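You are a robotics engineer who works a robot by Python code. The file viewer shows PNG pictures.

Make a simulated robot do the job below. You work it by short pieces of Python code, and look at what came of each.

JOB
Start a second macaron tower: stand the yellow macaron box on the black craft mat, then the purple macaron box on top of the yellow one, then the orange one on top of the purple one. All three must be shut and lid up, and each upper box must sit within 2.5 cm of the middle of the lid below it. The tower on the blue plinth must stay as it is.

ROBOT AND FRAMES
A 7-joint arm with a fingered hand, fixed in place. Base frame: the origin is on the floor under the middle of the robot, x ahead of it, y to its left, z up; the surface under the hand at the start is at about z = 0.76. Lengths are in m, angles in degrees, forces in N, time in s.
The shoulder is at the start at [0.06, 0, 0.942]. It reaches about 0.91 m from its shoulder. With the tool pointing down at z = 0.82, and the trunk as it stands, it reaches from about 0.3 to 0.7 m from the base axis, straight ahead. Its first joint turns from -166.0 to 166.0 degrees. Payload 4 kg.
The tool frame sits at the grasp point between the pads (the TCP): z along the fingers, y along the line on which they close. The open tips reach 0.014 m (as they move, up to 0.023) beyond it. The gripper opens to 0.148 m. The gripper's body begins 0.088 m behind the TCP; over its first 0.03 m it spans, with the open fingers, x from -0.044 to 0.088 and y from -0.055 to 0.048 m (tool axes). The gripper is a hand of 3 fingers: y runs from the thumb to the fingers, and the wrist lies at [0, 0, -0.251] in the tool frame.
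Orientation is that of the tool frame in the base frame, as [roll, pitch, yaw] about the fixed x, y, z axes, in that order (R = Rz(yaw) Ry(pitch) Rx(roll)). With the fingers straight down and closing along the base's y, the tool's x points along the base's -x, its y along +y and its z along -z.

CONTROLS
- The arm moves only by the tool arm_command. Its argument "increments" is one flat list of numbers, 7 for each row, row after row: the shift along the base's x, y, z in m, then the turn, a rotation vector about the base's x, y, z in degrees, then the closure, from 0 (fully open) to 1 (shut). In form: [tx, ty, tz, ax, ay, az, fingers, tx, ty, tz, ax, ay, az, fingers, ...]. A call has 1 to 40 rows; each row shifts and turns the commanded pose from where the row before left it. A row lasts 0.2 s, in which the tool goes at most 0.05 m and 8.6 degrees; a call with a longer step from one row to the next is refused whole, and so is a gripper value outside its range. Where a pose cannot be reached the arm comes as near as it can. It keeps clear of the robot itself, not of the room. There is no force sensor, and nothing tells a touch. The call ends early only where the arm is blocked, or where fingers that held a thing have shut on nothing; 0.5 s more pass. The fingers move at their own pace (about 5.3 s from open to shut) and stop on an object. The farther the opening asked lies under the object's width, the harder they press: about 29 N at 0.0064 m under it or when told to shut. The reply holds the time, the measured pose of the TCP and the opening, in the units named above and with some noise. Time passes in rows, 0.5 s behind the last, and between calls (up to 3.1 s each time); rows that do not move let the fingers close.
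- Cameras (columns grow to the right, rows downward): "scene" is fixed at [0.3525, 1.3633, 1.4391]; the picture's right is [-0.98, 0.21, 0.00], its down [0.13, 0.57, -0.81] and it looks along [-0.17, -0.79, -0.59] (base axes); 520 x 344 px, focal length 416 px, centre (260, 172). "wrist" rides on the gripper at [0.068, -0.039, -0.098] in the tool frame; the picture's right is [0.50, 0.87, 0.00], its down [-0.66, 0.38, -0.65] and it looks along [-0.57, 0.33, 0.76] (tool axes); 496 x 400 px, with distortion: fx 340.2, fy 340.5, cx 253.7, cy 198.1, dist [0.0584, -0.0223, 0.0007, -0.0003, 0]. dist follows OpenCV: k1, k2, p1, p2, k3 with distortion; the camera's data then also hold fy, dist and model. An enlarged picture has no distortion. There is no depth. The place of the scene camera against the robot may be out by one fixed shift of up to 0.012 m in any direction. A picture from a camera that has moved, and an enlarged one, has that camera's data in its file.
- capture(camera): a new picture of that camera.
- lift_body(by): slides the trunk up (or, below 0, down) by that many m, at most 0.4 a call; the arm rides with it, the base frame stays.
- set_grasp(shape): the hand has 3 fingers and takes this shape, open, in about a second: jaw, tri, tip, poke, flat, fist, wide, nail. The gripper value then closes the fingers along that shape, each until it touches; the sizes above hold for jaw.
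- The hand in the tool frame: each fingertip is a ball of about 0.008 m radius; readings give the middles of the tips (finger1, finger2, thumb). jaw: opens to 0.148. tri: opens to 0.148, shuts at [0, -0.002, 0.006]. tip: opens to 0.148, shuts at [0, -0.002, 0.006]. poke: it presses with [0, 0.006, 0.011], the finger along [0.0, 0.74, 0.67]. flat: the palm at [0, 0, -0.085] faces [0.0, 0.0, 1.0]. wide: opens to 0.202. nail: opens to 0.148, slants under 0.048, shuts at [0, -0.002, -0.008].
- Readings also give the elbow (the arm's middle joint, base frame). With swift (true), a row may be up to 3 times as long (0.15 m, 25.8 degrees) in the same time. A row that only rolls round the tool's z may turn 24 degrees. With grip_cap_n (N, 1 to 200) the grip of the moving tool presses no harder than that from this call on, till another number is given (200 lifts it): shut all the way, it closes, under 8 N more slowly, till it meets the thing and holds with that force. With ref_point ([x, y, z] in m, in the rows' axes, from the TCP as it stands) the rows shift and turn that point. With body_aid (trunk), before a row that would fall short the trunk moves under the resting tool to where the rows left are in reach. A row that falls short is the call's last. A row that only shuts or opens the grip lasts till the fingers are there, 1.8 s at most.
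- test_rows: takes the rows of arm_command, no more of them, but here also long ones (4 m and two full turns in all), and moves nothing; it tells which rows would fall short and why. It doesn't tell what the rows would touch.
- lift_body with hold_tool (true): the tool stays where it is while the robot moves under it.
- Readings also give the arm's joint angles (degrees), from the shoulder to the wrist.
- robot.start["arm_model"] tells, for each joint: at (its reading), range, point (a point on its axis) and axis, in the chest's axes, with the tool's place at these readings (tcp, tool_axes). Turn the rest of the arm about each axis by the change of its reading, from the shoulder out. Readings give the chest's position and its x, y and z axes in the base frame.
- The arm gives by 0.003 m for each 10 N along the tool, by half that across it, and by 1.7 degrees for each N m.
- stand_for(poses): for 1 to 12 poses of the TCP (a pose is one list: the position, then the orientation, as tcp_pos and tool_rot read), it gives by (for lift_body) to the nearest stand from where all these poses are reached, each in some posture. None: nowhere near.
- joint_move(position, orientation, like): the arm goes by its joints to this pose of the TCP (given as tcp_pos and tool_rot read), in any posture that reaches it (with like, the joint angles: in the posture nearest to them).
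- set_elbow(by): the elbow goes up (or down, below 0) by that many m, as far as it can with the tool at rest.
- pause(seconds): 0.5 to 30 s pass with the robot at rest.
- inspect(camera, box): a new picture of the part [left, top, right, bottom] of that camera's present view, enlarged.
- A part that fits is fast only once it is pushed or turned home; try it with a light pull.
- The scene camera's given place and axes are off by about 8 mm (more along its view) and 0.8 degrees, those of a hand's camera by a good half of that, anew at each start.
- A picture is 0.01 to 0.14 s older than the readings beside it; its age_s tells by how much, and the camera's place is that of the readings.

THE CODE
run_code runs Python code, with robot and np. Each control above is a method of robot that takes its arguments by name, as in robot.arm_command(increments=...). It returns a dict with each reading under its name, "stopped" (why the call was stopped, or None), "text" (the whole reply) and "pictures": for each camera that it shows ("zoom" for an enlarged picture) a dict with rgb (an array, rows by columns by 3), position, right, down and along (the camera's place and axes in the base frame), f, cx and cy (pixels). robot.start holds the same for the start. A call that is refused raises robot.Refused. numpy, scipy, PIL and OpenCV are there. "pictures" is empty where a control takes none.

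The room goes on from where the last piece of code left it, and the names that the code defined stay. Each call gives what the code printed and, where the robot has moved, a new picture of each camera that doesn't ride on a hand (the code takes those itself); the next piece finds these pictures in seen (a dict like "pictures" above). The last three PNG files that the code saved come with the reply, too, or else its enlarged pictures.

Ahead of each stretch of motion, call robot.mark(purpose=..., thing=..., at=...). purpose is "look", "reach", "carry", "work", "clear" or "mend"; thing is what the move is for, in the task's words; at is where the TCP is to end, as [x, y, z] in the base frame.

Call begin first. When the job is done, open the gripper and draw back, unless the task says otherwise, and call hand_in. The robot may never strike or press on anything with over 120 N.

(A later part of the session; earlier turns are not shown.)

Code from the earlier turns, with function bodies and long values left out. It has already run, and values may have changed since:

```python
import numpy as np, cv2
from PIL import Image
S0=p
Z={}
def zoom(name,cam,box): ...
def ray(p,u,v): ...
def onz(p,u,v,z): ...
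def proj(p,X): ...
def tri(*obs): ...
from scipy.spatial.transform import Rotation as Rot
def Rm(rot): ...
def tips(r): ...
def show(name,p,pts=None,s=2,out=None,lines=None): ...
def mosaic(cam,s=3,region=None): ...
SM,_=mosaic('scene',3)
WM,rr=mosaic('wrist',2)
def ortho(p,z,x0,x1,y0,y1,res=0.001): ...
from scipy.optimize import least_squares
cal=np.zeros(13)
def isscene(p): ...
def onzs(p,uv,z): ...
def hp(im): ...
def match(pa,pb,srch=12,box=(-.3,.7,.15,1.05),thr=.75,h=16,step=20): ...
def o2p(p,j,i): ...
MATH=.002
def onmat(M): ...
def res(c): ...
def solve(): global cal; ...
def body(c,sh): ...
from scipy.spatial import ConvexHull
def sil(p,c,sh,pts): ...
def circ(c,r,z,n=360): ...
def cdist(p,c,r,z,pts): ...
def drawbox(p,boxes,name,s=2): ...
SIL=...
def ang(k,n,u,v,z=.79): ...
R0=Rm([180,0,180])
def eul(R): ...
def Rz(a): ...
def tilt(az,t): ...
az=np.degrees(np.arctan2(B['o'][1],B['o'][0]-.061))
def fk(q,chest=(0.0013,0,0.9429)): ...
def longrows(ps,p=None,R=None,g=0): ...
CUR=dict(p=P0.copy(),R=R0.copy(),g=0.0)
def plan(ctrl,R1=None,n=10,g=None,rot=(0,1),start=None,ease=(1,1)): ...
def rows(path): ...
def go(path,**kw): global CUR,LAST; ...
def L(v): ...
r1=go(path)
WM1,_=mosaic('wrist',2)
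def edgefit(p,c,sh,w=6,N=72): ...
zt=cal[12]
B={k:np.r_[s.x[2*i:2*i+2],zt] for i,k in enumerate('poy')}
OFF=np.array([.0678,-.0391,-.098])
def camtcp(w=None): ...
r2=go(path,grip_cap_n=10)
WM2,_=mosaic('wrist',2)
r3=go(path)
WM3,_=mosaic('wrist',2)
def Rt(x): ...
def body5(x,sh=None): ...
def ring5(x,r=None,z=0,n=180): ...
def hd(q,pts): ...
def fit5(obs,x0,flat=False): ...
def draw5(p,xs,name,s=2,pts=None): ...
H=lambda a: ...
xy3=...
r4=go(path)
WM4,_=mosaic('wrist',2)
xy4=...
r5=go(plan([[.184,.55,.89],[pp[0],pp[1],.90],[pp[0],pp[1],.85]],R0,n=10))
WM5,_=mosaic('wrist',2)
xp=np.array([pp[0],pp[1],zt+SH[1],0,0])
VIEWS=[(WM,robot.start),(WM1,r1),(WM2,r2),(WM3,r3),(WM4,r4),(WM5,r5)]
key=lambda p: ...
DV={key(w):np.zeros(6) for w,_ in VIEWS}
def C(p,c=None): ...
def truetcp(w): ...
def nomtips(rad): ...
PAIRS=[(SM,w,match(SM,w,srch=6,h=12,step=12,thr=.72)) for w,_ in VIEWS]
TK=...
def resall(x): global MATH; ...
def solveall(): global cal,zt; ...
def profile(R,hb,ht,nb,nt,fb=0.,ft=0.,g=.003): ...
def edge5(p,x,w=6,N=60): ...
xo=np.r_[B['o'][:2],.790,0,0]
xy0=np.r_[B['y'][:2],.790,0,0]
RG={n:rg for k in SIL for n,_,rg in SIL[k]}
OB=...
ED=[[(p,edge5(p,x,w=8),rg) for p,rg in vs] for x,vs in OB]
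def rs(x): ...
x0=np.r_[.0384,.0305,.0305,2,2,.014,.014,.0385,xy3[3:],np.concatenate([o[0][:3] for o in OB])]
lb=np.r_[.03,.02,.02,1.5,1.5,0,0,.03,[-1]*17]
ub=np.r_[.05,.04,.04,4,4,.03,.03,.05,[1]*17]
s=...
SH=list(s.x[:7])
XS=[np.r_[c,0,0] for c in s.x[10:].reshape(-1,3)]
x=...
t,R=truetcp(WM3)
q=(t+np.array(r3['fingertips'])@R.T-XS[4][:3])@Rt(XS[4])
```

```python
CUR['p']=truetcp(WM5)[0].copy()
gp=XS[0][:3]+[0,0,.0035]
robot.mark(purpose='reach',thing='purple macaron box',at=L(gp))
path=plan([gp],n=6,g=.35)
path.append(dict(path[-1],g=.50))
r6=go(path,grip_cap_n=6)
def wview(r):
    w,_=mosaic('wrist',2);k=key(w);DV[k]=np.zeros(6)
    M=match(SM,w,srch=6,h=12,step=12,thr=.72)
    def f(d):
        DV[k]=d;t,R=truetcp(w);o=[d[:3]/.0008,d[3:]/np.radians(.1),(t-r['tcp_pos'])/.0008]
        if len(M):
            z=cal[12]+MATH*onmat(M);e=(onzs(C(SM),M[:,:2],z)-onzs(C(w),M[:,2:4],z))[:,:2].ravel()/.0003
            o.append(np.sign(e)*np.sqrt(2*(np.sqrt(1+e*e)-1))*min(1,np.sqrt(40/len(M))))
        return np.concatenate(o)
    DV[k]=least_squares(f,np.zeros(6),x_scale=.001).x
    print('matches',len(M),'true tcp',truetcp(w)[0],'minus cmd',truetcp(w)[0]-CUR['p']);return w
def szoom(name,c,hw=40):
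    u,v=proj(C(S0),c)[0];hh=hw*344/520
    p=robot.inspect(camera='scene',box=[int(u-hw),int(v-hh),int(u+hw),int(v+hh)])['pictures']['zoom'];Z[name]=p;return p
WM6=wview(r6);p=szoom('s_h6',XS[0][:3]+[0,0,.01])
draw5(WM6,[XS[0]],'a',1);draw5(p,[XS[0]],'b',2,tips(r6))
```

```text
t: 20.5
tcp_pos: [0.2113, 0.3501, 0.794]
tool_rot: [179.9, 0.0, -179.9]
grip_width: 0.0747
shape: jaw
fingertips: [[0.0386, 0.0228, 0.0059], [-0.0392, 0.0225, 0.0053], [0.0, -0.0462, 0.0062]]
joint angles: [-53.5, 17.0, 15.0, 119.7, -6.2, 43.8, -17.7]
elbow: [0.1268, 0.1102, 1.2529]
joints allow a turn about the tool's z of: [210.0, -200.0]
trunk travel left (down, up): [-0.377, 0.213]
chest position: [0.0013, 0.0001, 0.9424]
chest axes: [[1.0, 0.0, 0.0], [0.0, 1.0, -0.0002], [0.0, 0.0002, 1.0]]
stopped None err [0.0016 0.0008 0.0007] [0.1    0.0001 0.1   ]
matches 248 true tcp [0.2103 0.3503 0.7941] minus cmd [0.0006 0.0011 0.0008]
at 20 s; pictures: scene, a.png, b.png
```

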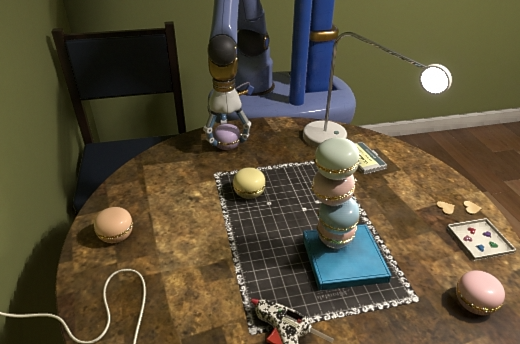

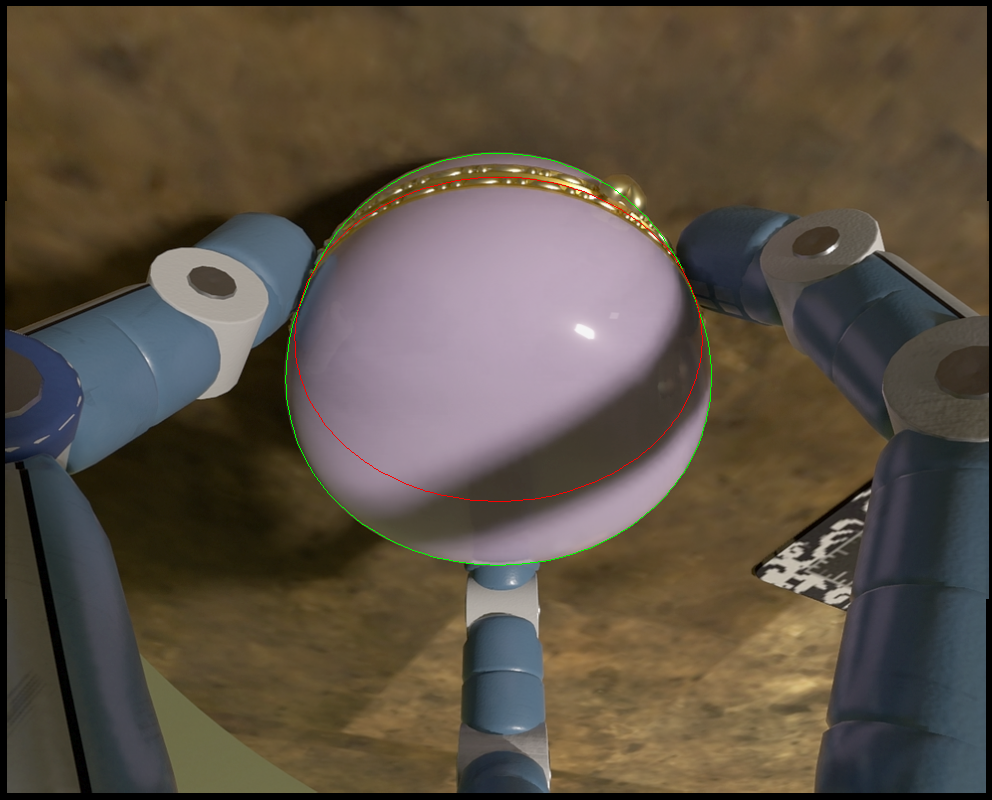

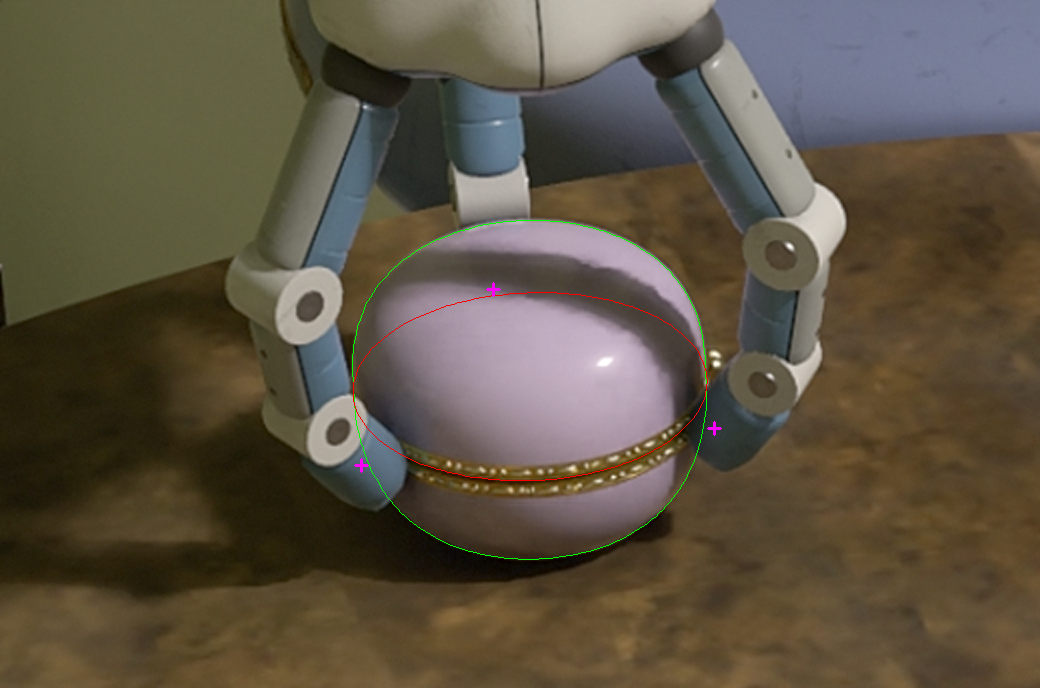

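```python
YT=XS[3]
robot.mark(purpose='carry',thing='purple macaron box',at=L([YT[0],YT[1],.855]))
st=dict(CUR,g=.522)
path=[st]+plan([gp+[0,0,.02]],n=4,start=st)
r7=go(path)
WM7=wview(r7);x=XS[0]+[0,0,.02,0,0];p=szoom('s_h7',x[:3]+[0,0,.01])
draw5(WM7,[x],'a',1);draw5(p,[x],'b',2,tips(r7))
```

```text
t: 21.8
tcp_pos: [0.2095, 0.3501, 0.814]
tool_rot: [-180.0, 0.0, -179.9]
grip_width: 0.0744
shape: jaw
fingertips: [[0.0391, 0.0215, 0.0068], [-0.0392, 0.0225, 0.0053], [0.0, -0.0445, 0.0056]]
joint angles: [-53.0, 14.8, 15.5, 118.6, -5.3, 47.1, -18.5]
elbow: [0.1228, 0.101, 1.2587]
joints allow a turn about the tool's z of: [200.0, -210.0]
trunk travel left (down, up): [-0.377, 0.213]
chest position: [0.0013, 0.0, 0.9424]
chest axes: [[1.0, 0.0, 0.0], [0.0, 1.0, -0.0001], [0.0, 0.0001, 1.0]]
stopped None err [-0.0002  0.0008  0.0007] [-0.  -0.   0.1]
matches 301 true tcp [0.2099 0.3503 0.8134] minus cmd [0.0002 0.001  0.0001]
at 22 s; pictures: scene, a.png, b.png
```

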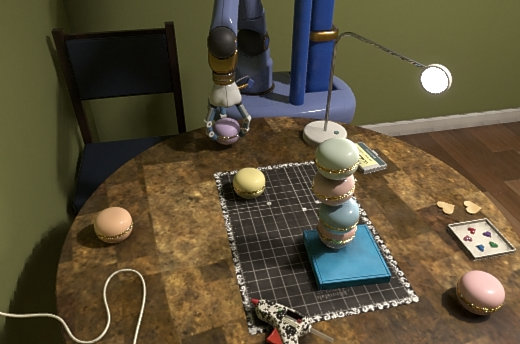

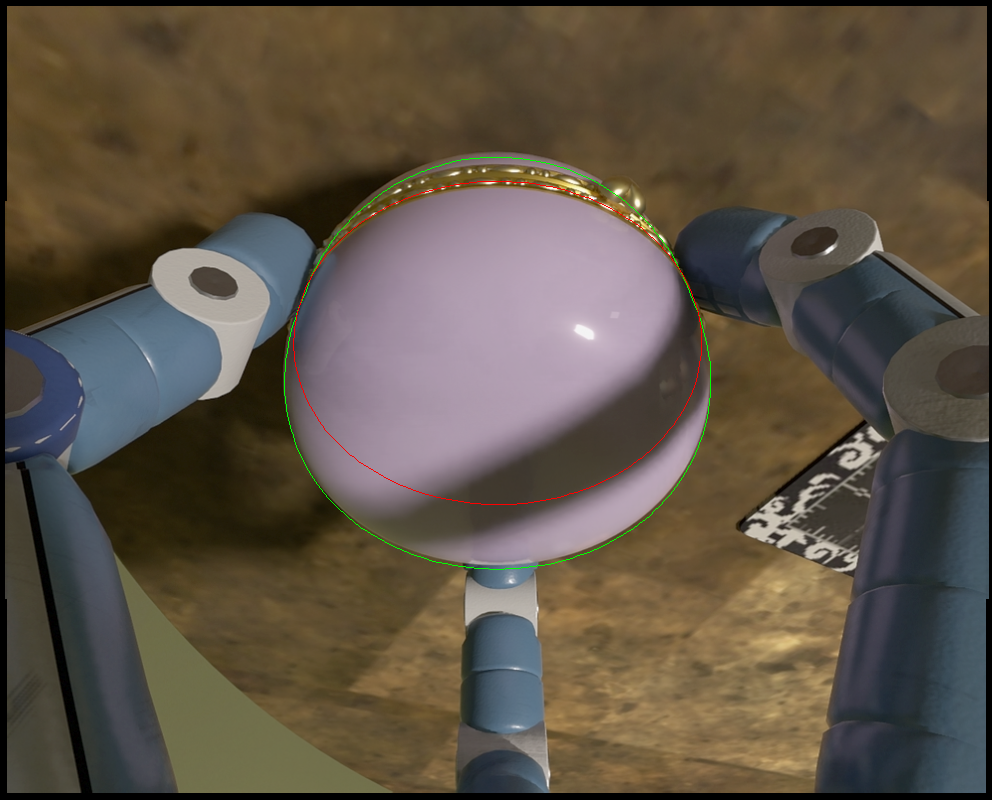

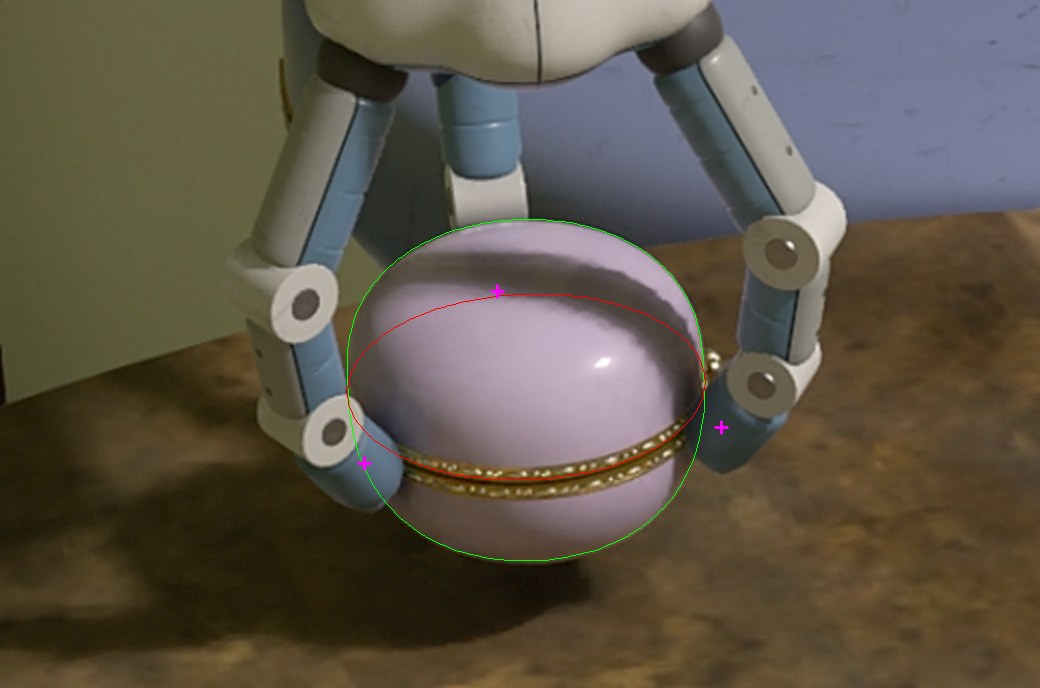

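```python
robot.mark(purpose='carry',thing='purple macaron box',at=L([YT[0],YT[1],.855]))
path=plan([[gp[0],gp[1]+.01,.90],[YT[0],YT[1]-.01,.935],[YT[0],YT[1],.868]],n=15)
print(np.array([w['p'] for w in path]))
r8=go(path)
WM8=wview(r8);x=np.r_[truetcp(WM8)[0]+XS[0][:3]-truetcp(WM6)[0],0,0];p=szoom('s_h8',x[:3]+[0,0,-.03],54)
for it in range(2): x=fit5([(WM8,edge5(WM8,x,6),[]),(p,edge5(p,x,5),[])],x)
x8=x
draw5(WM8,[x,YT],'a',1);draw5(p,[x,YT],'b',2)
```

```text
[[0.2097 0.3497 0.8163]
 [0.2096 0.3519 0.8251]
 [0.2091 0.3581 0.8383]
 [0.2081 0.3701 0.8535]
 [0.2064 0.3883 0.8685]
 [0.2042 0.4114 0.8815]
 [0.2016 0.4379 0.8919]
 [0.1989 0.4661 0.899 ]
 [0.1962 0.4943 0.9027]
 [0.1937 0.5208 0.9024]
 [0.1915 0.5439 0.8981]
 [0.1899 0.5614 0.8898]
 [0.1891 0.5713 0.8793]
 [0.1888 0.5748 0.871 ]
 [0.1888 0.5754 0.868 ]]
t: 25.3
tcp_pos: [0.1892, 0.5769, 0.8694]
tool_rot: [-180.0, 0.0, -179.9]
grip_width: 0.0744
shape: jaw
fingertips: [[0.0399, 0.0224, 0.006], [-0.0381, 0.0217, 0.0058], [-0.0002, -0.0461, 0.0061]]
joint angles: [-70.2, 46.4, 15.0, 56.3, -11.0, 78.4, -7.1]
elbow: [0.1419, 0.2569, 1.151]
joints allow a turn about the tool's z of: [200.0, -180.0]
trunk travel left (down, up): [-0.377, 0.213]
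chest position: [0.0013, 0.0002, 0.9431]
chest axes: [[1.0, 0.0, 0.0], [0.0, 1.0, -0.0003], [0.0, 0.0003, 1.0]]
stopped None err [0.0004 0.0015 0.0014] [-0.  -0.   0.1]
matches 410 true tcp [0.1889 0.5765 0.8679] minus cmd [ 0.0001  0.0011 -0.0001]
centre [0.1882 0.5752 0.8639] tilt [-0.887   1.9797] res mm 0.15679381840512774 2.5305953541172497
centre [0.1882 0.5751 0.8639] tilt [-0.6751  1.8878] res mm 0.13543332073424694 2.207334169056005
at 25 s; pictures: scene, a.png, b.png
```

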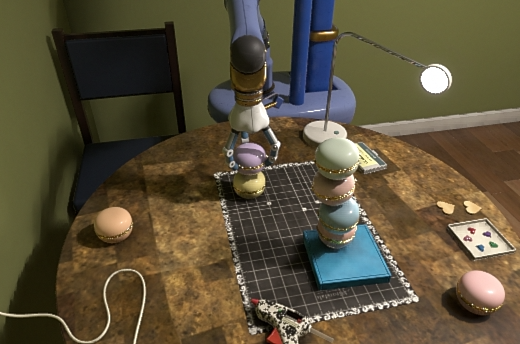

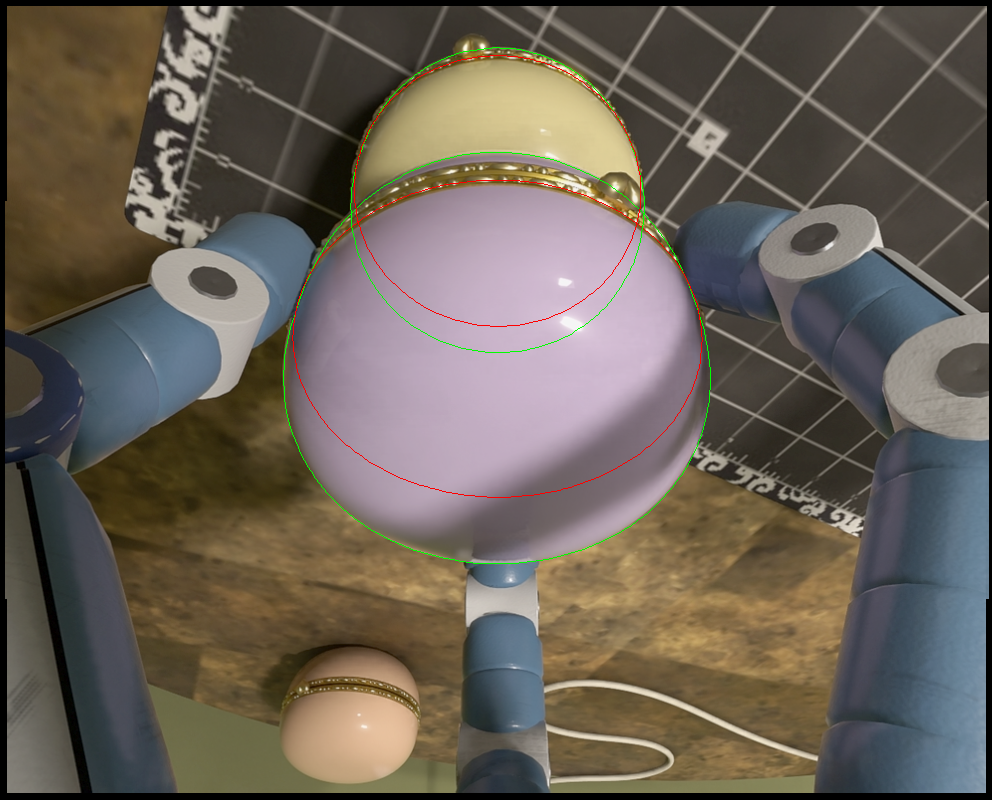

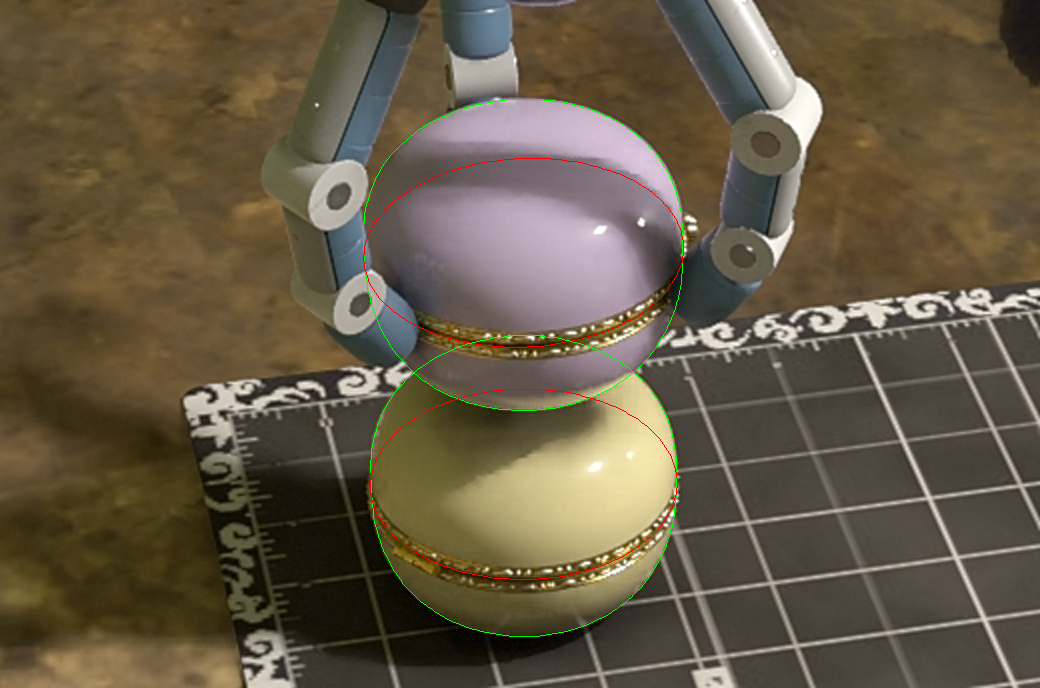

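```python
tgt=CUR['p']+np.r_[YT[:2]-x8[:2],YT[2]+.0588-x8[2]];print(tgt)
robot.mark(purpose='carry',thing='purple macaron box',at=L(tgt))
r9=go(plan([tgt],n=5))
p9=szoom('s_h9',YT[:3]+[0,0,.04],54)
robot.mark(purpose='clear',thing='purple macaron box',at=L(tgt))
r10=go([dict(CUR,g=g) for g in (.495,.47,.27)])
WM10=wview(r10);x=YT+[0,0,.059,0,0];p=szoom('s_h10',YT[:3]+[0,0,.04],54)
for it in range(2): x=fit5([(WM10,edge5(WM10,x,6),[]),(p,edge5(p,x,5),[])],x,flat=True)
PT=x
draw5(p9,[x,YT],'c',2);draw5(WM10,[x,YT],'a',1);draw5(p,[x,YT],'b',2)
```

```text
[0.1895 0.5757 0.8548]
t: 26.4
tcp_pos: [0.1891, 0.5767, 0.8567]
tool_rot: [-180.0, 0.0, -179.9]
grip_width: 0.0741
shape: jaw
fingertips: [[0.0391, 0.0217, 0.0052], [-0.0381, 0.0217, 0.0058], [-0.0002, -0.0461, 0.0061]]
joint angles: [-70.0, 46.5, 15.0, 58.2, -11.1, 76.4, -6.9]
elbow: [0.1453, 0.2553, 1.1497]
joints allow a turn about the tool's z of: [200.0, -180.0]
trunk travel left (down, up): [-0.377, 0.213]
chest position: [0.0013, 0.0001, 0.9432]
chest axes: [[1.0, 0.0, 0.0], [0.0, 1.0, -0.0001], [0.0, 0.0001, 1.0]]
stopped None err [-0.0004  0.001   0.0019] [-0.  -0.   0.1]
t: 28.2
tcp_pos: [0.1897, 0.5761, 0.8556]
tool_rot: [-180.0, 0.0, -179.9]
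grip_width: 0.1036
shape: jaw
fingertips: [[0.053, 0.0306, 0.0063], [-0.0527, 0.031, 0.0058], [-0.0001, -0.0618, 0.0059]]
joint angles: [-70.0, 46.6, 15.0, 58.2, -11.1, 76.2, -6.9]
elbow: [0.1453, 0.2553, 1.1497]
joints allow a turn about the tool's z of: [200.0, -180.0]
trunk travel left (down, up): [-0.377, 0.213]
chest position: [0.0013, 0.0001, 0.9431]
chest axes: [[1.0, 0.0, 0.0], [0.0, 1.0, -0.0002], [0.0, 0.0002, 1.0]]
stopped None err [0.0002 0.0004 0.0008] [-0.  -0.   0.1]
matches 455 true tcp [0.1887 0.576  0.8545] minus cmd [-0.0008  0.0003 -0.0003]
centre [0.1876 0.5746 0.8522] tilt [-0.  0.] res mm 0.14181434909193136 2.070444646306987
centre [0.1875 0.5745 0.8522] tilt [-0.  0.] res mm 0.1067086068966375 2.3299133035214887
at 28 s; pictures: scene, c.png, a.png, b.png
```

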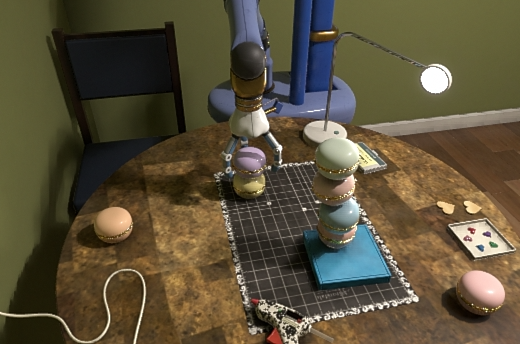

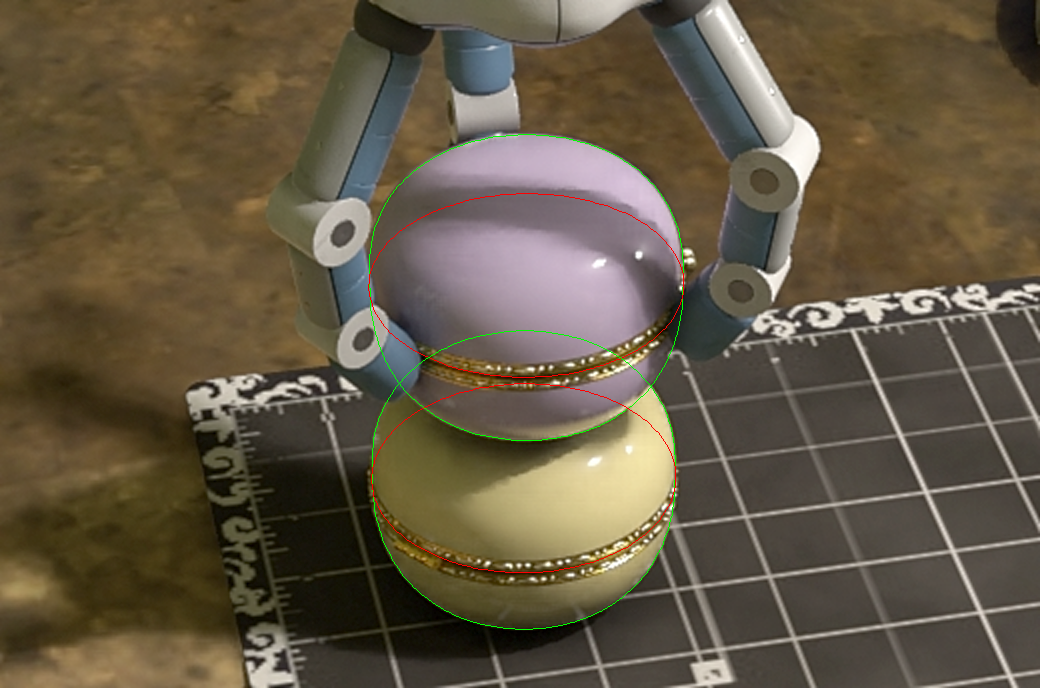

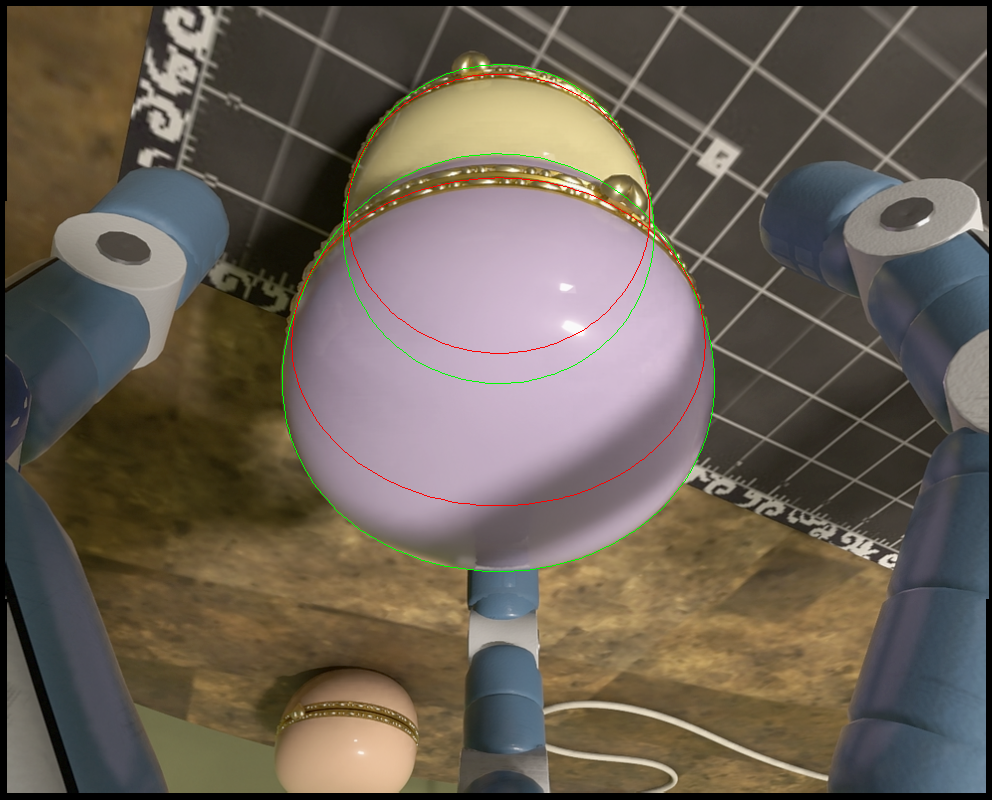

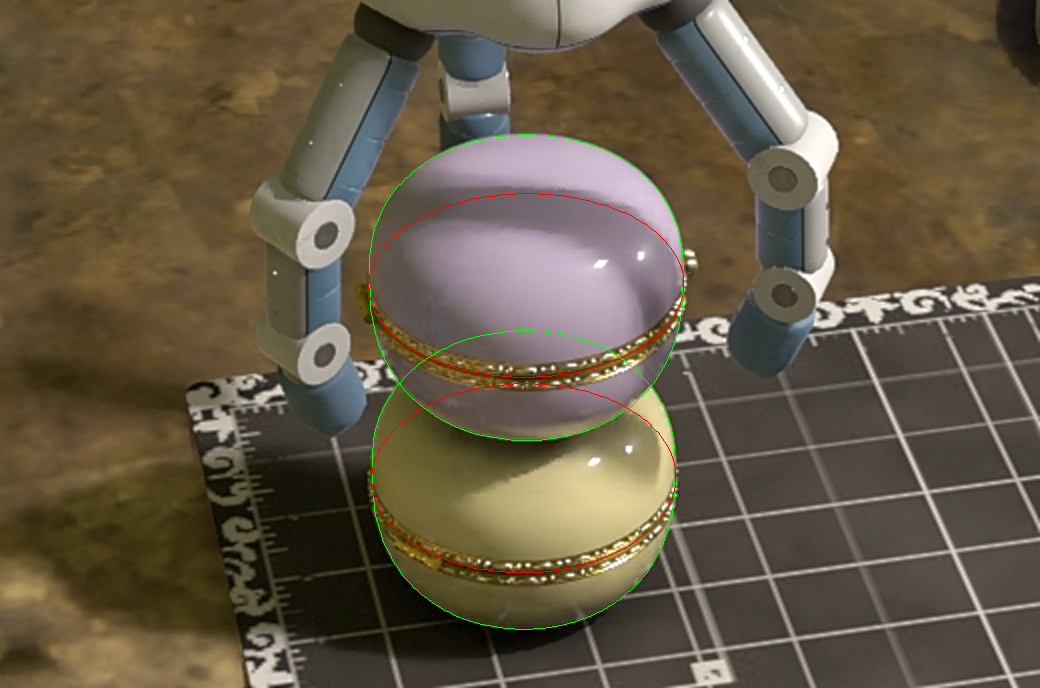

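```python
from scipy.optimize import brentq,minimize
def sd2(pr,r,z):
    a=pr[:-1];b=pr[1:];P=np.array([r,z]);t=np.clip(((P-a)*(b-a)).sum(1)/((b-a)**2).sum(1),0,1);c=a+t[:,None]*(b-a)
    d=np.linalg.norm(P-c,axis=1);i=d.argmin();return d[i],c[i],(P-c[i])/d[i]
def grasp(pr,t,dep,roll=0,W=.6):
    R=tilt(0,t)@Rz(-30+roll)@R0;cs=[];ns=[];rr=[]
    for d in nomtips(1.):
        u=R@[d[0],d[1],0];f=lambda r:(dep*R[:,2]+r*u)
        r=.07
        for _ in range(50): X=f(r);r-=sd2(pr,np.hypot(*X[:2]),X[2])[0]-.007
        X=f(r);_,c,n=sd2(pr,np.hypot(*X[:2]),X[2]);e=X[:2]/np.hypot(*X[:2])
        cs.append(np.r_[c[0]*e,c[1]]);ns.append(-np.r_[n[0]*e,n[1]]);rr.append(r)
    cs=np.array(cs);ns=np.array(ns)
    G=np.vstack([np.tile(np.eye(3),3),np.hstack([np.cross(c,np.eye(3)).T for c in cs]),ns.ravel()]);b=np.r_[0,0,W,0,0,0,12]
    f0=np.linalg.lstsq(G,b,rcond=None)[0];N=np.linalg.svd(G)[2][7:]
    def mu(a):
        F=(f0+a@N).reshape(3,3);fn=(F*ns).sum(1);return (np.linalg.norm(F-fn[:,None]*ns,axis=1)/np.maximum(fn,1e-6)).max()
    return minimize(mu,[0,0],method='Nelder-Mead',options=dict(initial_simplex=[[0,0],[.3,0],[0,.3]])).fun,np.array(rr),cs[:,2]
pv=profile(*SH)-[0,SH[1]]
pc=np.array([[.022,-.030],[.031,-.025],[.0365,-.013],[.039,-.002],[.039,.002],[.0375,.013],[.031,.0235],[.018,.030]])
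for nm,pr in (('visual',pv),('coarse',pc)):
    print(nm,'yellow',grasp(pr,0,.010),'purple',grasp(pr,0,.002))
    for t in (33,36):
        for dep in (-.004,-.002,0,.002,.004,.006): print(t,dep,*grasp(pr,t,dep))
x=XS[1].copy()
p=zoom('w_o2','wrist',[128,325,218,400])
for it in range(2): x=fit5([(WM8,edge5(WM8,x,3),[]),(Z['w_o'],edge5(Z['w_o'],x,5),RG['w_o']),(Z['s_or'],edge5(Z['s_or'],x,5),RG['s_or']),(p,edge5(p,x,5),[])],x,flat=True)
OT=x
```

```text
visual yellow (np.float64(0.10319375841868747), array([0.0454, 0.0454, 0.0454]), array([-0.0089, -0.0089, -0.0089])) purple (np.float64(0.05000017525108307), array([0.046, 0.046, 0.046]), array([-0.002, -0.002, -0.002]))
33 -0.004 0.32772780136002794 [0.0463 0.0457 0.0463] [-0.0082  0.0231 -0.0082]
33 -0.002 0.2521402537117412 [0.0466 0.0462 0.0466] [-0.0099  0.022  -0.0099]
33 0 0.18502904205869036 [0.0467 0.0466 0.0467] [-0.0114  0.0208 -0.0114]
33 0.002 0.12395508806235203 [0.0468 0.0468 0.0468] [-0.0127  0.0195 -0.0127]
33 0.004 0.04507386127962298 [0.0468 0.0468 0.0468] [-0.0141  0.0183 -0.0141]
33 0.006 0.03911777135770666 [0.0467 0.0467 0.0467] [-0.0154  0.017  -0.0154]
36 -0.004 0.4141808376080996 [0.0464 0.0452 0.0464] [-0.0093  0.0241 -0.0093]
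36 -0.002 0.3359826977985703 [0.0466 0.0458 0.0466] [-0.0107  0.0231 -0.0107]
36 0 0.24952122010370315 [0.0468 0.0462 0.0468] [-0.0121  0.022  -0.0121]
36 0.002 0.16189797499059114 [0.0469 0.0465 0.0469] [-0.0134  0.021  -0.0134]
36 0.004 0.07479340835367808 [0.0468 0.0466 0.0468] [-0.0149  0.0198 -0.0149]
36 0.006 0.026816384605070867 [0.0467 0.0465 0.0467] [-0.0163  0.0187 -0.0163]
coarse yellow (np.float64(0.17599783904744964), array([0.0444, 0.0444, 0.0444]), array([-0.0084, -0.0084, -0.0084])) purple (np.float64(0.05000035123688653), array([0.046, 0.046, 0.046]), array([-0.002, -0.002, -0.002]))
33 -0.004 0.22387205935459562 [0.0453 0.0457 0.0453] [-0.0074  0.0235 -0.0074]
33 -0.002 0.10023625048037547 [0.0454 0.0458 0.0454] [-0.0091  0.0229 -0.0091]
33 0 0.08962748821260062 [0.0455 0.0457 0.0455] [-0.0108  0.0212 -0.0108]
33 0.002 0.07872365962071648 [0.0456 0.0457 0.0456] [-0.0125  0.0195 -0.0125]
33 0.004 0.09713047658864578 [0.0456 0.0457 0.0456] [-0.013   0.0178 -0.013 ]
33 0.006 0.13041993059284282 [0.0452 0.0456 0.0452] [-0.0144  0.0161 -0.0144]
36 -0.004 0.612039754265703 [0.0453 0.0451 0.0453] [-0.0085  0.0235 -0.0085]
36 -0.002 0.22607434391812647 [0.0455 0.0458 0.0455] [-0.0102  0.0235 -0.0102]
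36 0 0.10907607626602672 [0.0456 0.0459 0.0456] [-0.0119  0.0233 -0.0119]
36 0.002 0.03905560306645845 [0.0457 0.0457 0.0457] [-0.013   0.0216 -0.013 ]
36 0.004 0.09747030382935021 [0.0455 0.0456 0.0455] [-0.0137  0.0199 -0.0137]
36 0.006 0.11060540862507459 [0.0452 0.0454 0.0452] [-0.0152  0.0182 -0.0152]
w_o2 (394, 496, 3) {'position': array([0.1214, 0.5363, 0.9532]), 'right': array([-0.5002,  0.8659,  0.0024]), 'down': array([0.6545, 0.3763, 0.6557]), 'along': array([ 0.5669,  0.3295, -0.755 ]), 'f': 1835.3, 'cx': 676.2, 'cy': -673.7, 'age_s': 0.046}
centre [0.5068 0.6551 0.7898] tilt [-0. -0.] res mm 0.11335002268795066 3.998041569758446
centre [0.5068 0.6551 0.7898] tilt [-0. -0.] res mm 0.15757513962971767 3.9861016360454964
at 28 s; pictures: w_o2.png
```

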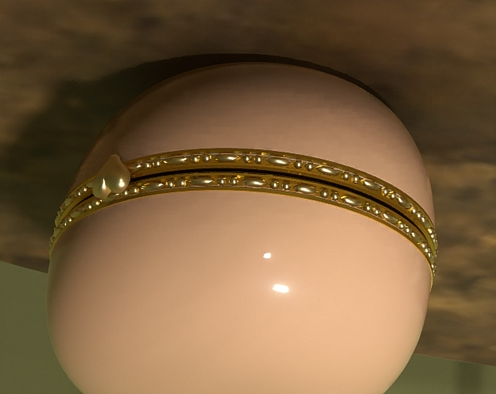

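```python
CUR['p']=np.array([.1891,.5762,.8548])
Ro=tilt(az,34)@Rz(az-30)@R0;zo=Ro[:,2]
go_=OT[:3]-.0035*zo;pre=go_-.06*zo;print(go_,pre)
pa=plan([[PT[0]+.001,PT[1]+.001,.905]],n=4,g=.27)
pb=plan([[.21,.575,.96],go_-.16*zo,pre],Ro,n=13,start=pa[-1],rot=(.08,.92),g=.30)
def clear(path,xs,rad=.06):
    out=[]
    for w in path:
        P=w['p']+np.r_[nomtips(rad),nomtips(rad+.008)-[0,0,.02],[[.088,-.055,-.088]]]@w['R'].T
        out.append(min(sd2(pv,np.hypot(*(a-x[:3])[:2]),a[2]-x[2])[0] for a in P for x in xs)-.009)
    return np.array(out)
cl=clear(pa+pb,[YT,PT,OT]);print(cl)
tr=robot.test_rows(increments=rows(pa+pb+plan([go_],n=6,start=pb[-1])))['text'];print(tr)
if cl.min()>.008 and tr.startswith('every row'):
    robot.mark(purpose='clear',thing='purple macaron box',at=L(pa[-1]['p']));go(pa)
    robot.mark(purpose='reach',thing='orange macaron box',at=L(go_));r11=go(pb)
    WM11=wview(r11);p=szoom('s_h11',OT[:3]+[-.01,0,.035],60)
    draw5(WM11,[OT],'a',1);draw5(p,[OT],'b',2,tips(r11))
```

```text
[0.5057 0.6535 0.7927] [0.4868 0.6258 0.8424]
[0.0105 0.0135 0.0223 0.0272 0.0294 0.0319 0.0332 0.0354 0.0429 0.0623
 0.0877 0.1058 0.0873 0.0657 0.048  0.0375 0.034 ]
every row is in reach
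fingertips at the last pose, as now bent (base frame): [[0.45, 0.665, 0.772], [0.536, 0.698, 0.823], [0.538, 0.605, 0.772]]
t: 29.5
tcp_pos: [0.1913, 0.5762, 0.9062]
tool_rot: [179.9, 0.0, -179.9]
grip_width: 0.1037
shape: jaw
fingertips: [[0.053, 0.0306, 0.0063], [-0.0527, 0.031, 0.0058], [-0.0001, -0.0618, 0.0059]]
joint angles: [-70.5, 45.7, 15.3, 50.8, -10.9, 84.4, -7.7]
elbow: [0.1386, 0.2529, 1.1519]
joints allow a turn about the tool's z of: [190.0, -180.0]
trunk travel left (down, up): [-0.377, 0.213]
chest position: [0.0013, 0.0001, 0.9431]
chest axes: [[1.0, 0.0, 0.0], [0.0, 1.0, -0.0002], [0.0, 0.0002, 1.0]]
stopped None err [0.0028 0.0007 0.0012] [0.1    0.0001 0.1   ]
t: 32.4
tcp_pos: [0.4893, 0.6258, 0.8432]
tool_rot: [161.4, 28.7, -159.3]
grip_width: 0.1053
shape: jaw
fingertips: [[0.0516, 0.0302, 0.0058], [-0.0528, 0.0298, 0.0058], [0.0002, -0.0603, 0.0065]]
joint angles: [-48.1, 56.3, 17.5, 50.4, -20.1, 41.5, -50.8]
elbow: [0.254, 0.2296, 1.1001]
joints allow a turn about the tool's z of: [250.0, -130.0]
trunk travel left (down, up): [-0.377, 0.213]
chest position: [0.0014, 0.0001, 0.9431]
chest axes: [[1.0, 0.0, -0.0001], [0.0, 1.0, -0.0003], [0.0001, 0.0003, 1.0]]
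stopped None err [0.0025 0.     0.0008] [-0.1243  0.2363 -0.1997]
matches 55 true tcp [0.4881 0.6258 0.8419] minus cmd [ 0.0013 -0.     -0.0005]
at 32 s; pictures: scene, a.png, b.png
```

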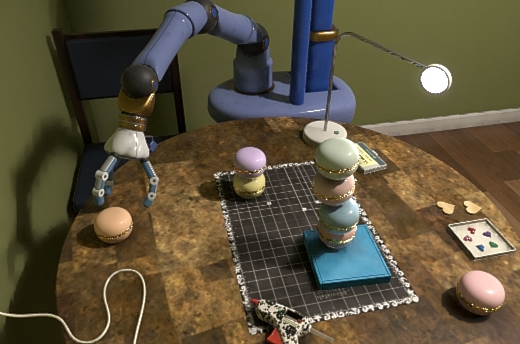

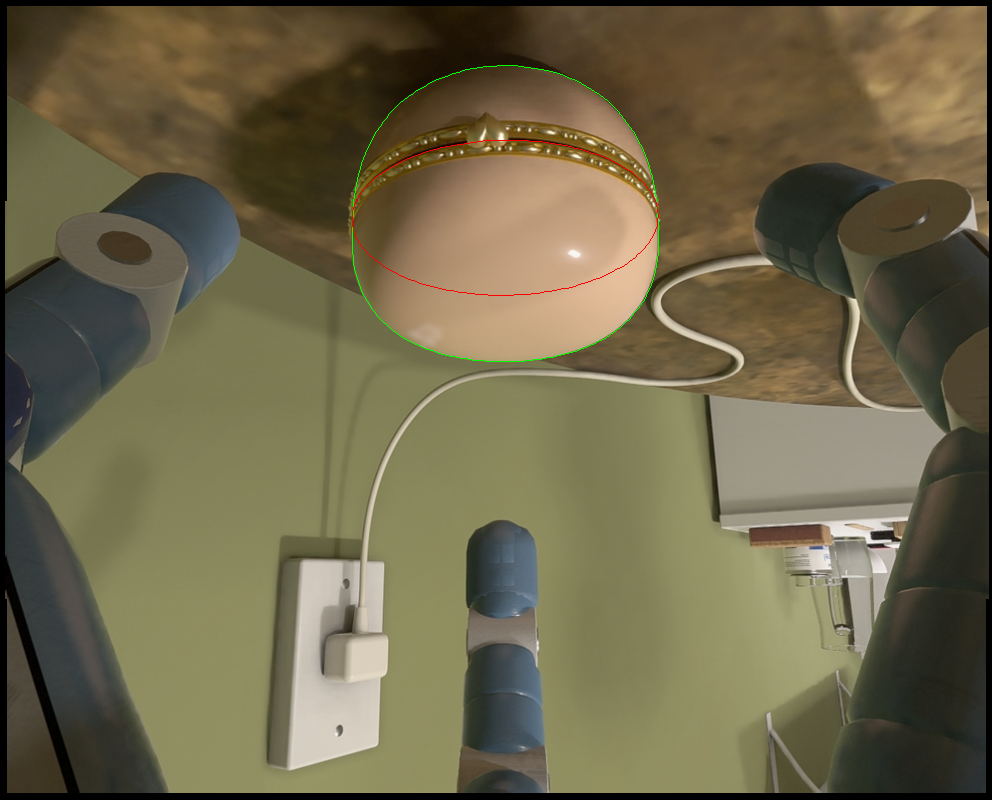

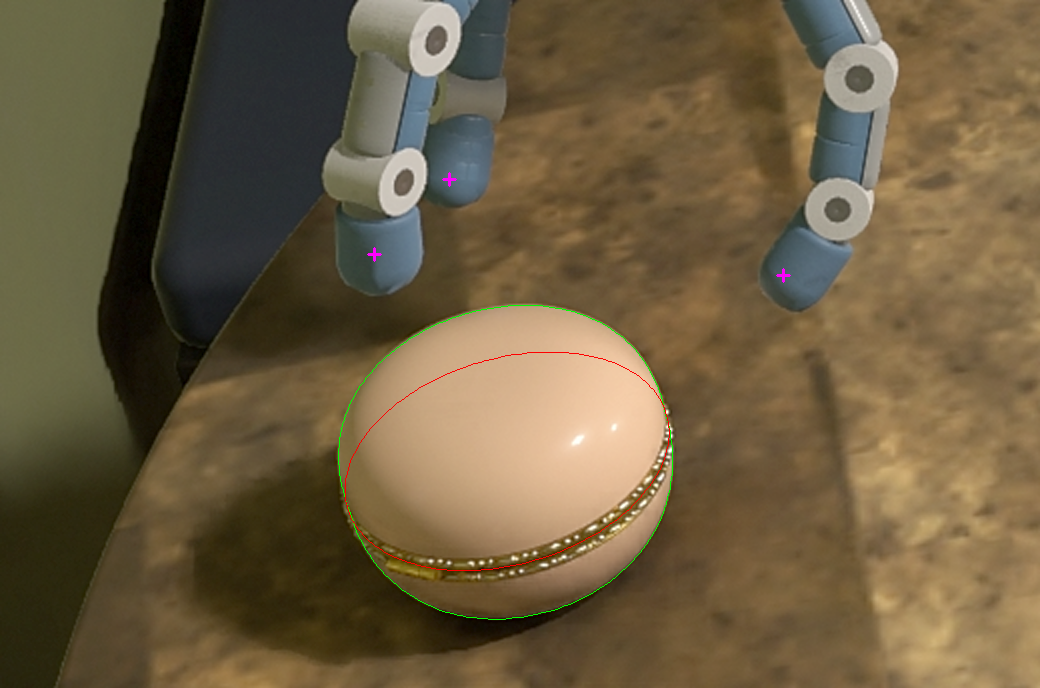

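```python
CUR['p']=np.array([.4882,.6260,.8423])
robot.mark(purpose='reach',thing='orange macaron box',at=L(go_))
path=plan([go_],n=7,g=.36)
path.append(dict(path[-1],g=.522))
r12=go(path,grip_cap_n=6)
WM12=wview(r12);p=szoom('s_h12',OT[:3]+[0,0,.015],54)
x=OT.copy()
for it in range(2): x=fit5([(WM12,edge5(WM12,x,6),[]),(p,edge5(p,x,5),[])],x)
x12=x
t,R=truetcp(WM12);q=(t+np.array(r12['fingertips'])@R.T-x[:3])@Rt(x);print(np.c_[np.hypot(q[:,0],q[:,1]),q[:,2]],R.T@(x[:3]-t))
draw5(WM12,[x],'a',1);draw5(p,[OT],'b',2,tips(r12))
```

```text
t: 35.5
tcp_pos: [0.5055, 0.6526, 0.7936]
tool_rot: [161.4, 28.8, -159.2]
grip_width: 0.0755
shape: jaw
fingertips: [[0.0382, 0.0217, 0.006], [-0.0403, 0.0234, 0.006], [-0.0001, -0.0459, 0.006]]
joint angles: [-50.8, 69.0, 17.6, 33.5, -20.4, 45.1, -53.2]
elbow: [0.2583, 0.2585, 1.0295]
joints allow a turn about the tool's z of: [240.0, -120.0]
trunk travel left (down, up): [-0.377, 0.213]
chest position: [0.0014, 0.0001, 0.9431]
chest axes: [[1.0, 0.0, -0.0001], [0.0, 1.0, -0.0002], [0.0001, 0.0002, 1.0]]
stopped None err [-0.0002 -0.0009  0.0009] [-0.0889  0.1427 -0.0997]
matches 1 true tcp [0.5073 0.6513 0.791 ] minus cmd [ 0.0016 -0.0022 -0.0017]
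centre [0.5067 0.655  0.7901] tilt [0.4494 1.7377] res mm 0.23353732636600755 2.155319234722913
centre [0.5067 0.6552 0.7903] tilt [1.0113 1.3353] res mm 0.18690889337454633 2.101932653341251
[[ 0.0391 -0.0176]
 [ 0.0393  0.0216]
 [ 0.0468 -0.0157]] [-0.0004  0.0033  0.0022]
at 36 s; pictures: scene, a.png, b.png
```

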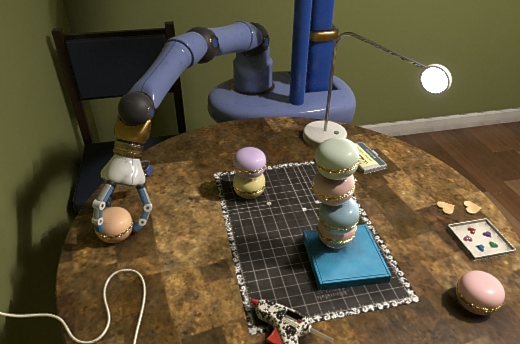

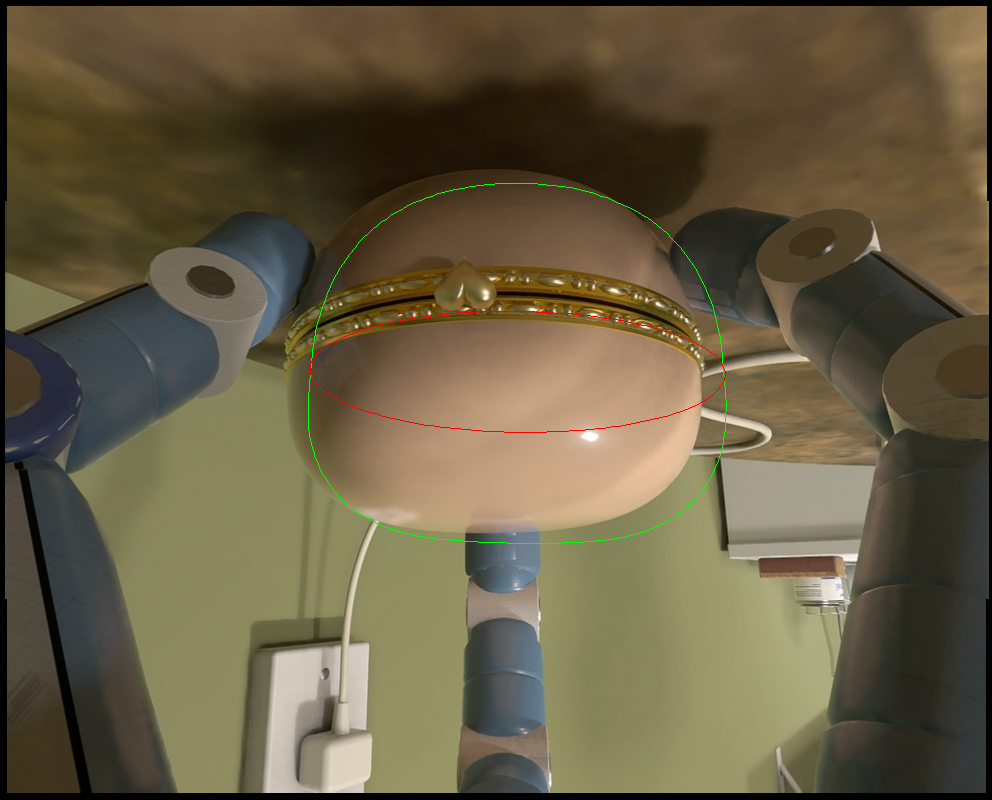

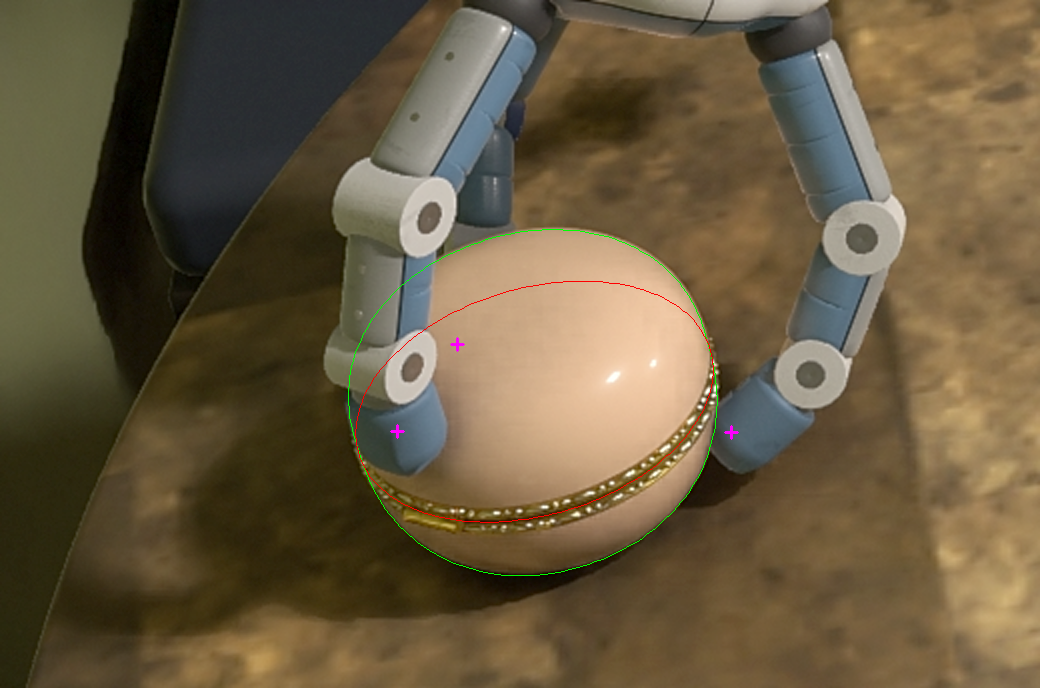

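```python
_match=match
def match(*a,**k):
    M=_match(*a,**k);return M if len(M)>=20 else np.zeros((0,6))
DV[key(WM12)]=np.zeros(6);DV[key(WM12)][:3]=go_-truetcp(WM12)[0]
rel=OT[:3]-go_
fin=PT[:3]+[0,0,.060]-rel
robot.mark(purpose='carry',thing='orange macaron box',at=L(fin))
r13=go(plan([go_+[0,0,.01],go_+[-.004,-.004,.022]],n=4))
WM13=wview(r13);x=OT+[-.004,-.004,.022,0,0];p=szoom('s_h13',x[:3]+[0,0,.015],54)
Image.fromarray(WM12['rgb']//2+WM13['rgb']//2).save('a.png');draw5(p,[x],'b',2,tips(r13))
```

```text
t: 36.6
tcp_pos: [0.5007, 0.6489, 0.8157]
tool_rot: [161.4, 28.8, -159.2]
grip_width: 0.0754
shape: jaw
fingertips: [[0.0382, 0.0217, 0.006], [-0.0403, 0.0234, 0.006], [-0.0001, -0.0459, 0.006]]
joint angles: [-50.4, 65.7, 17.6, 36.5, -20.3, 45.5, -52.6]
elbow: [0.2553, 0.2568, 1.05]
joints allow a turn about the tool's z of: [240.0, -130.0]
trunk travel left (down, up): [-0.377, 0.213]
chest position: [0.0014, 0.0002, 0.9431]
chest axes: [[1.0, 0.0, -0.0001], [0.0, 1.0, -0.0004], [0.0001, 0.0004, 1.0]]
stopped None err [-0.001  -0.0006  0.001 ] [-0.0889  0.1427 -0.0997]
matches 0 true tcp [0.5006 0.6486 0.8146] minus cmd [-0.0012 -0.0009 -0.0001]
at 37 s; pictures: scene, a.png, b.png
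```

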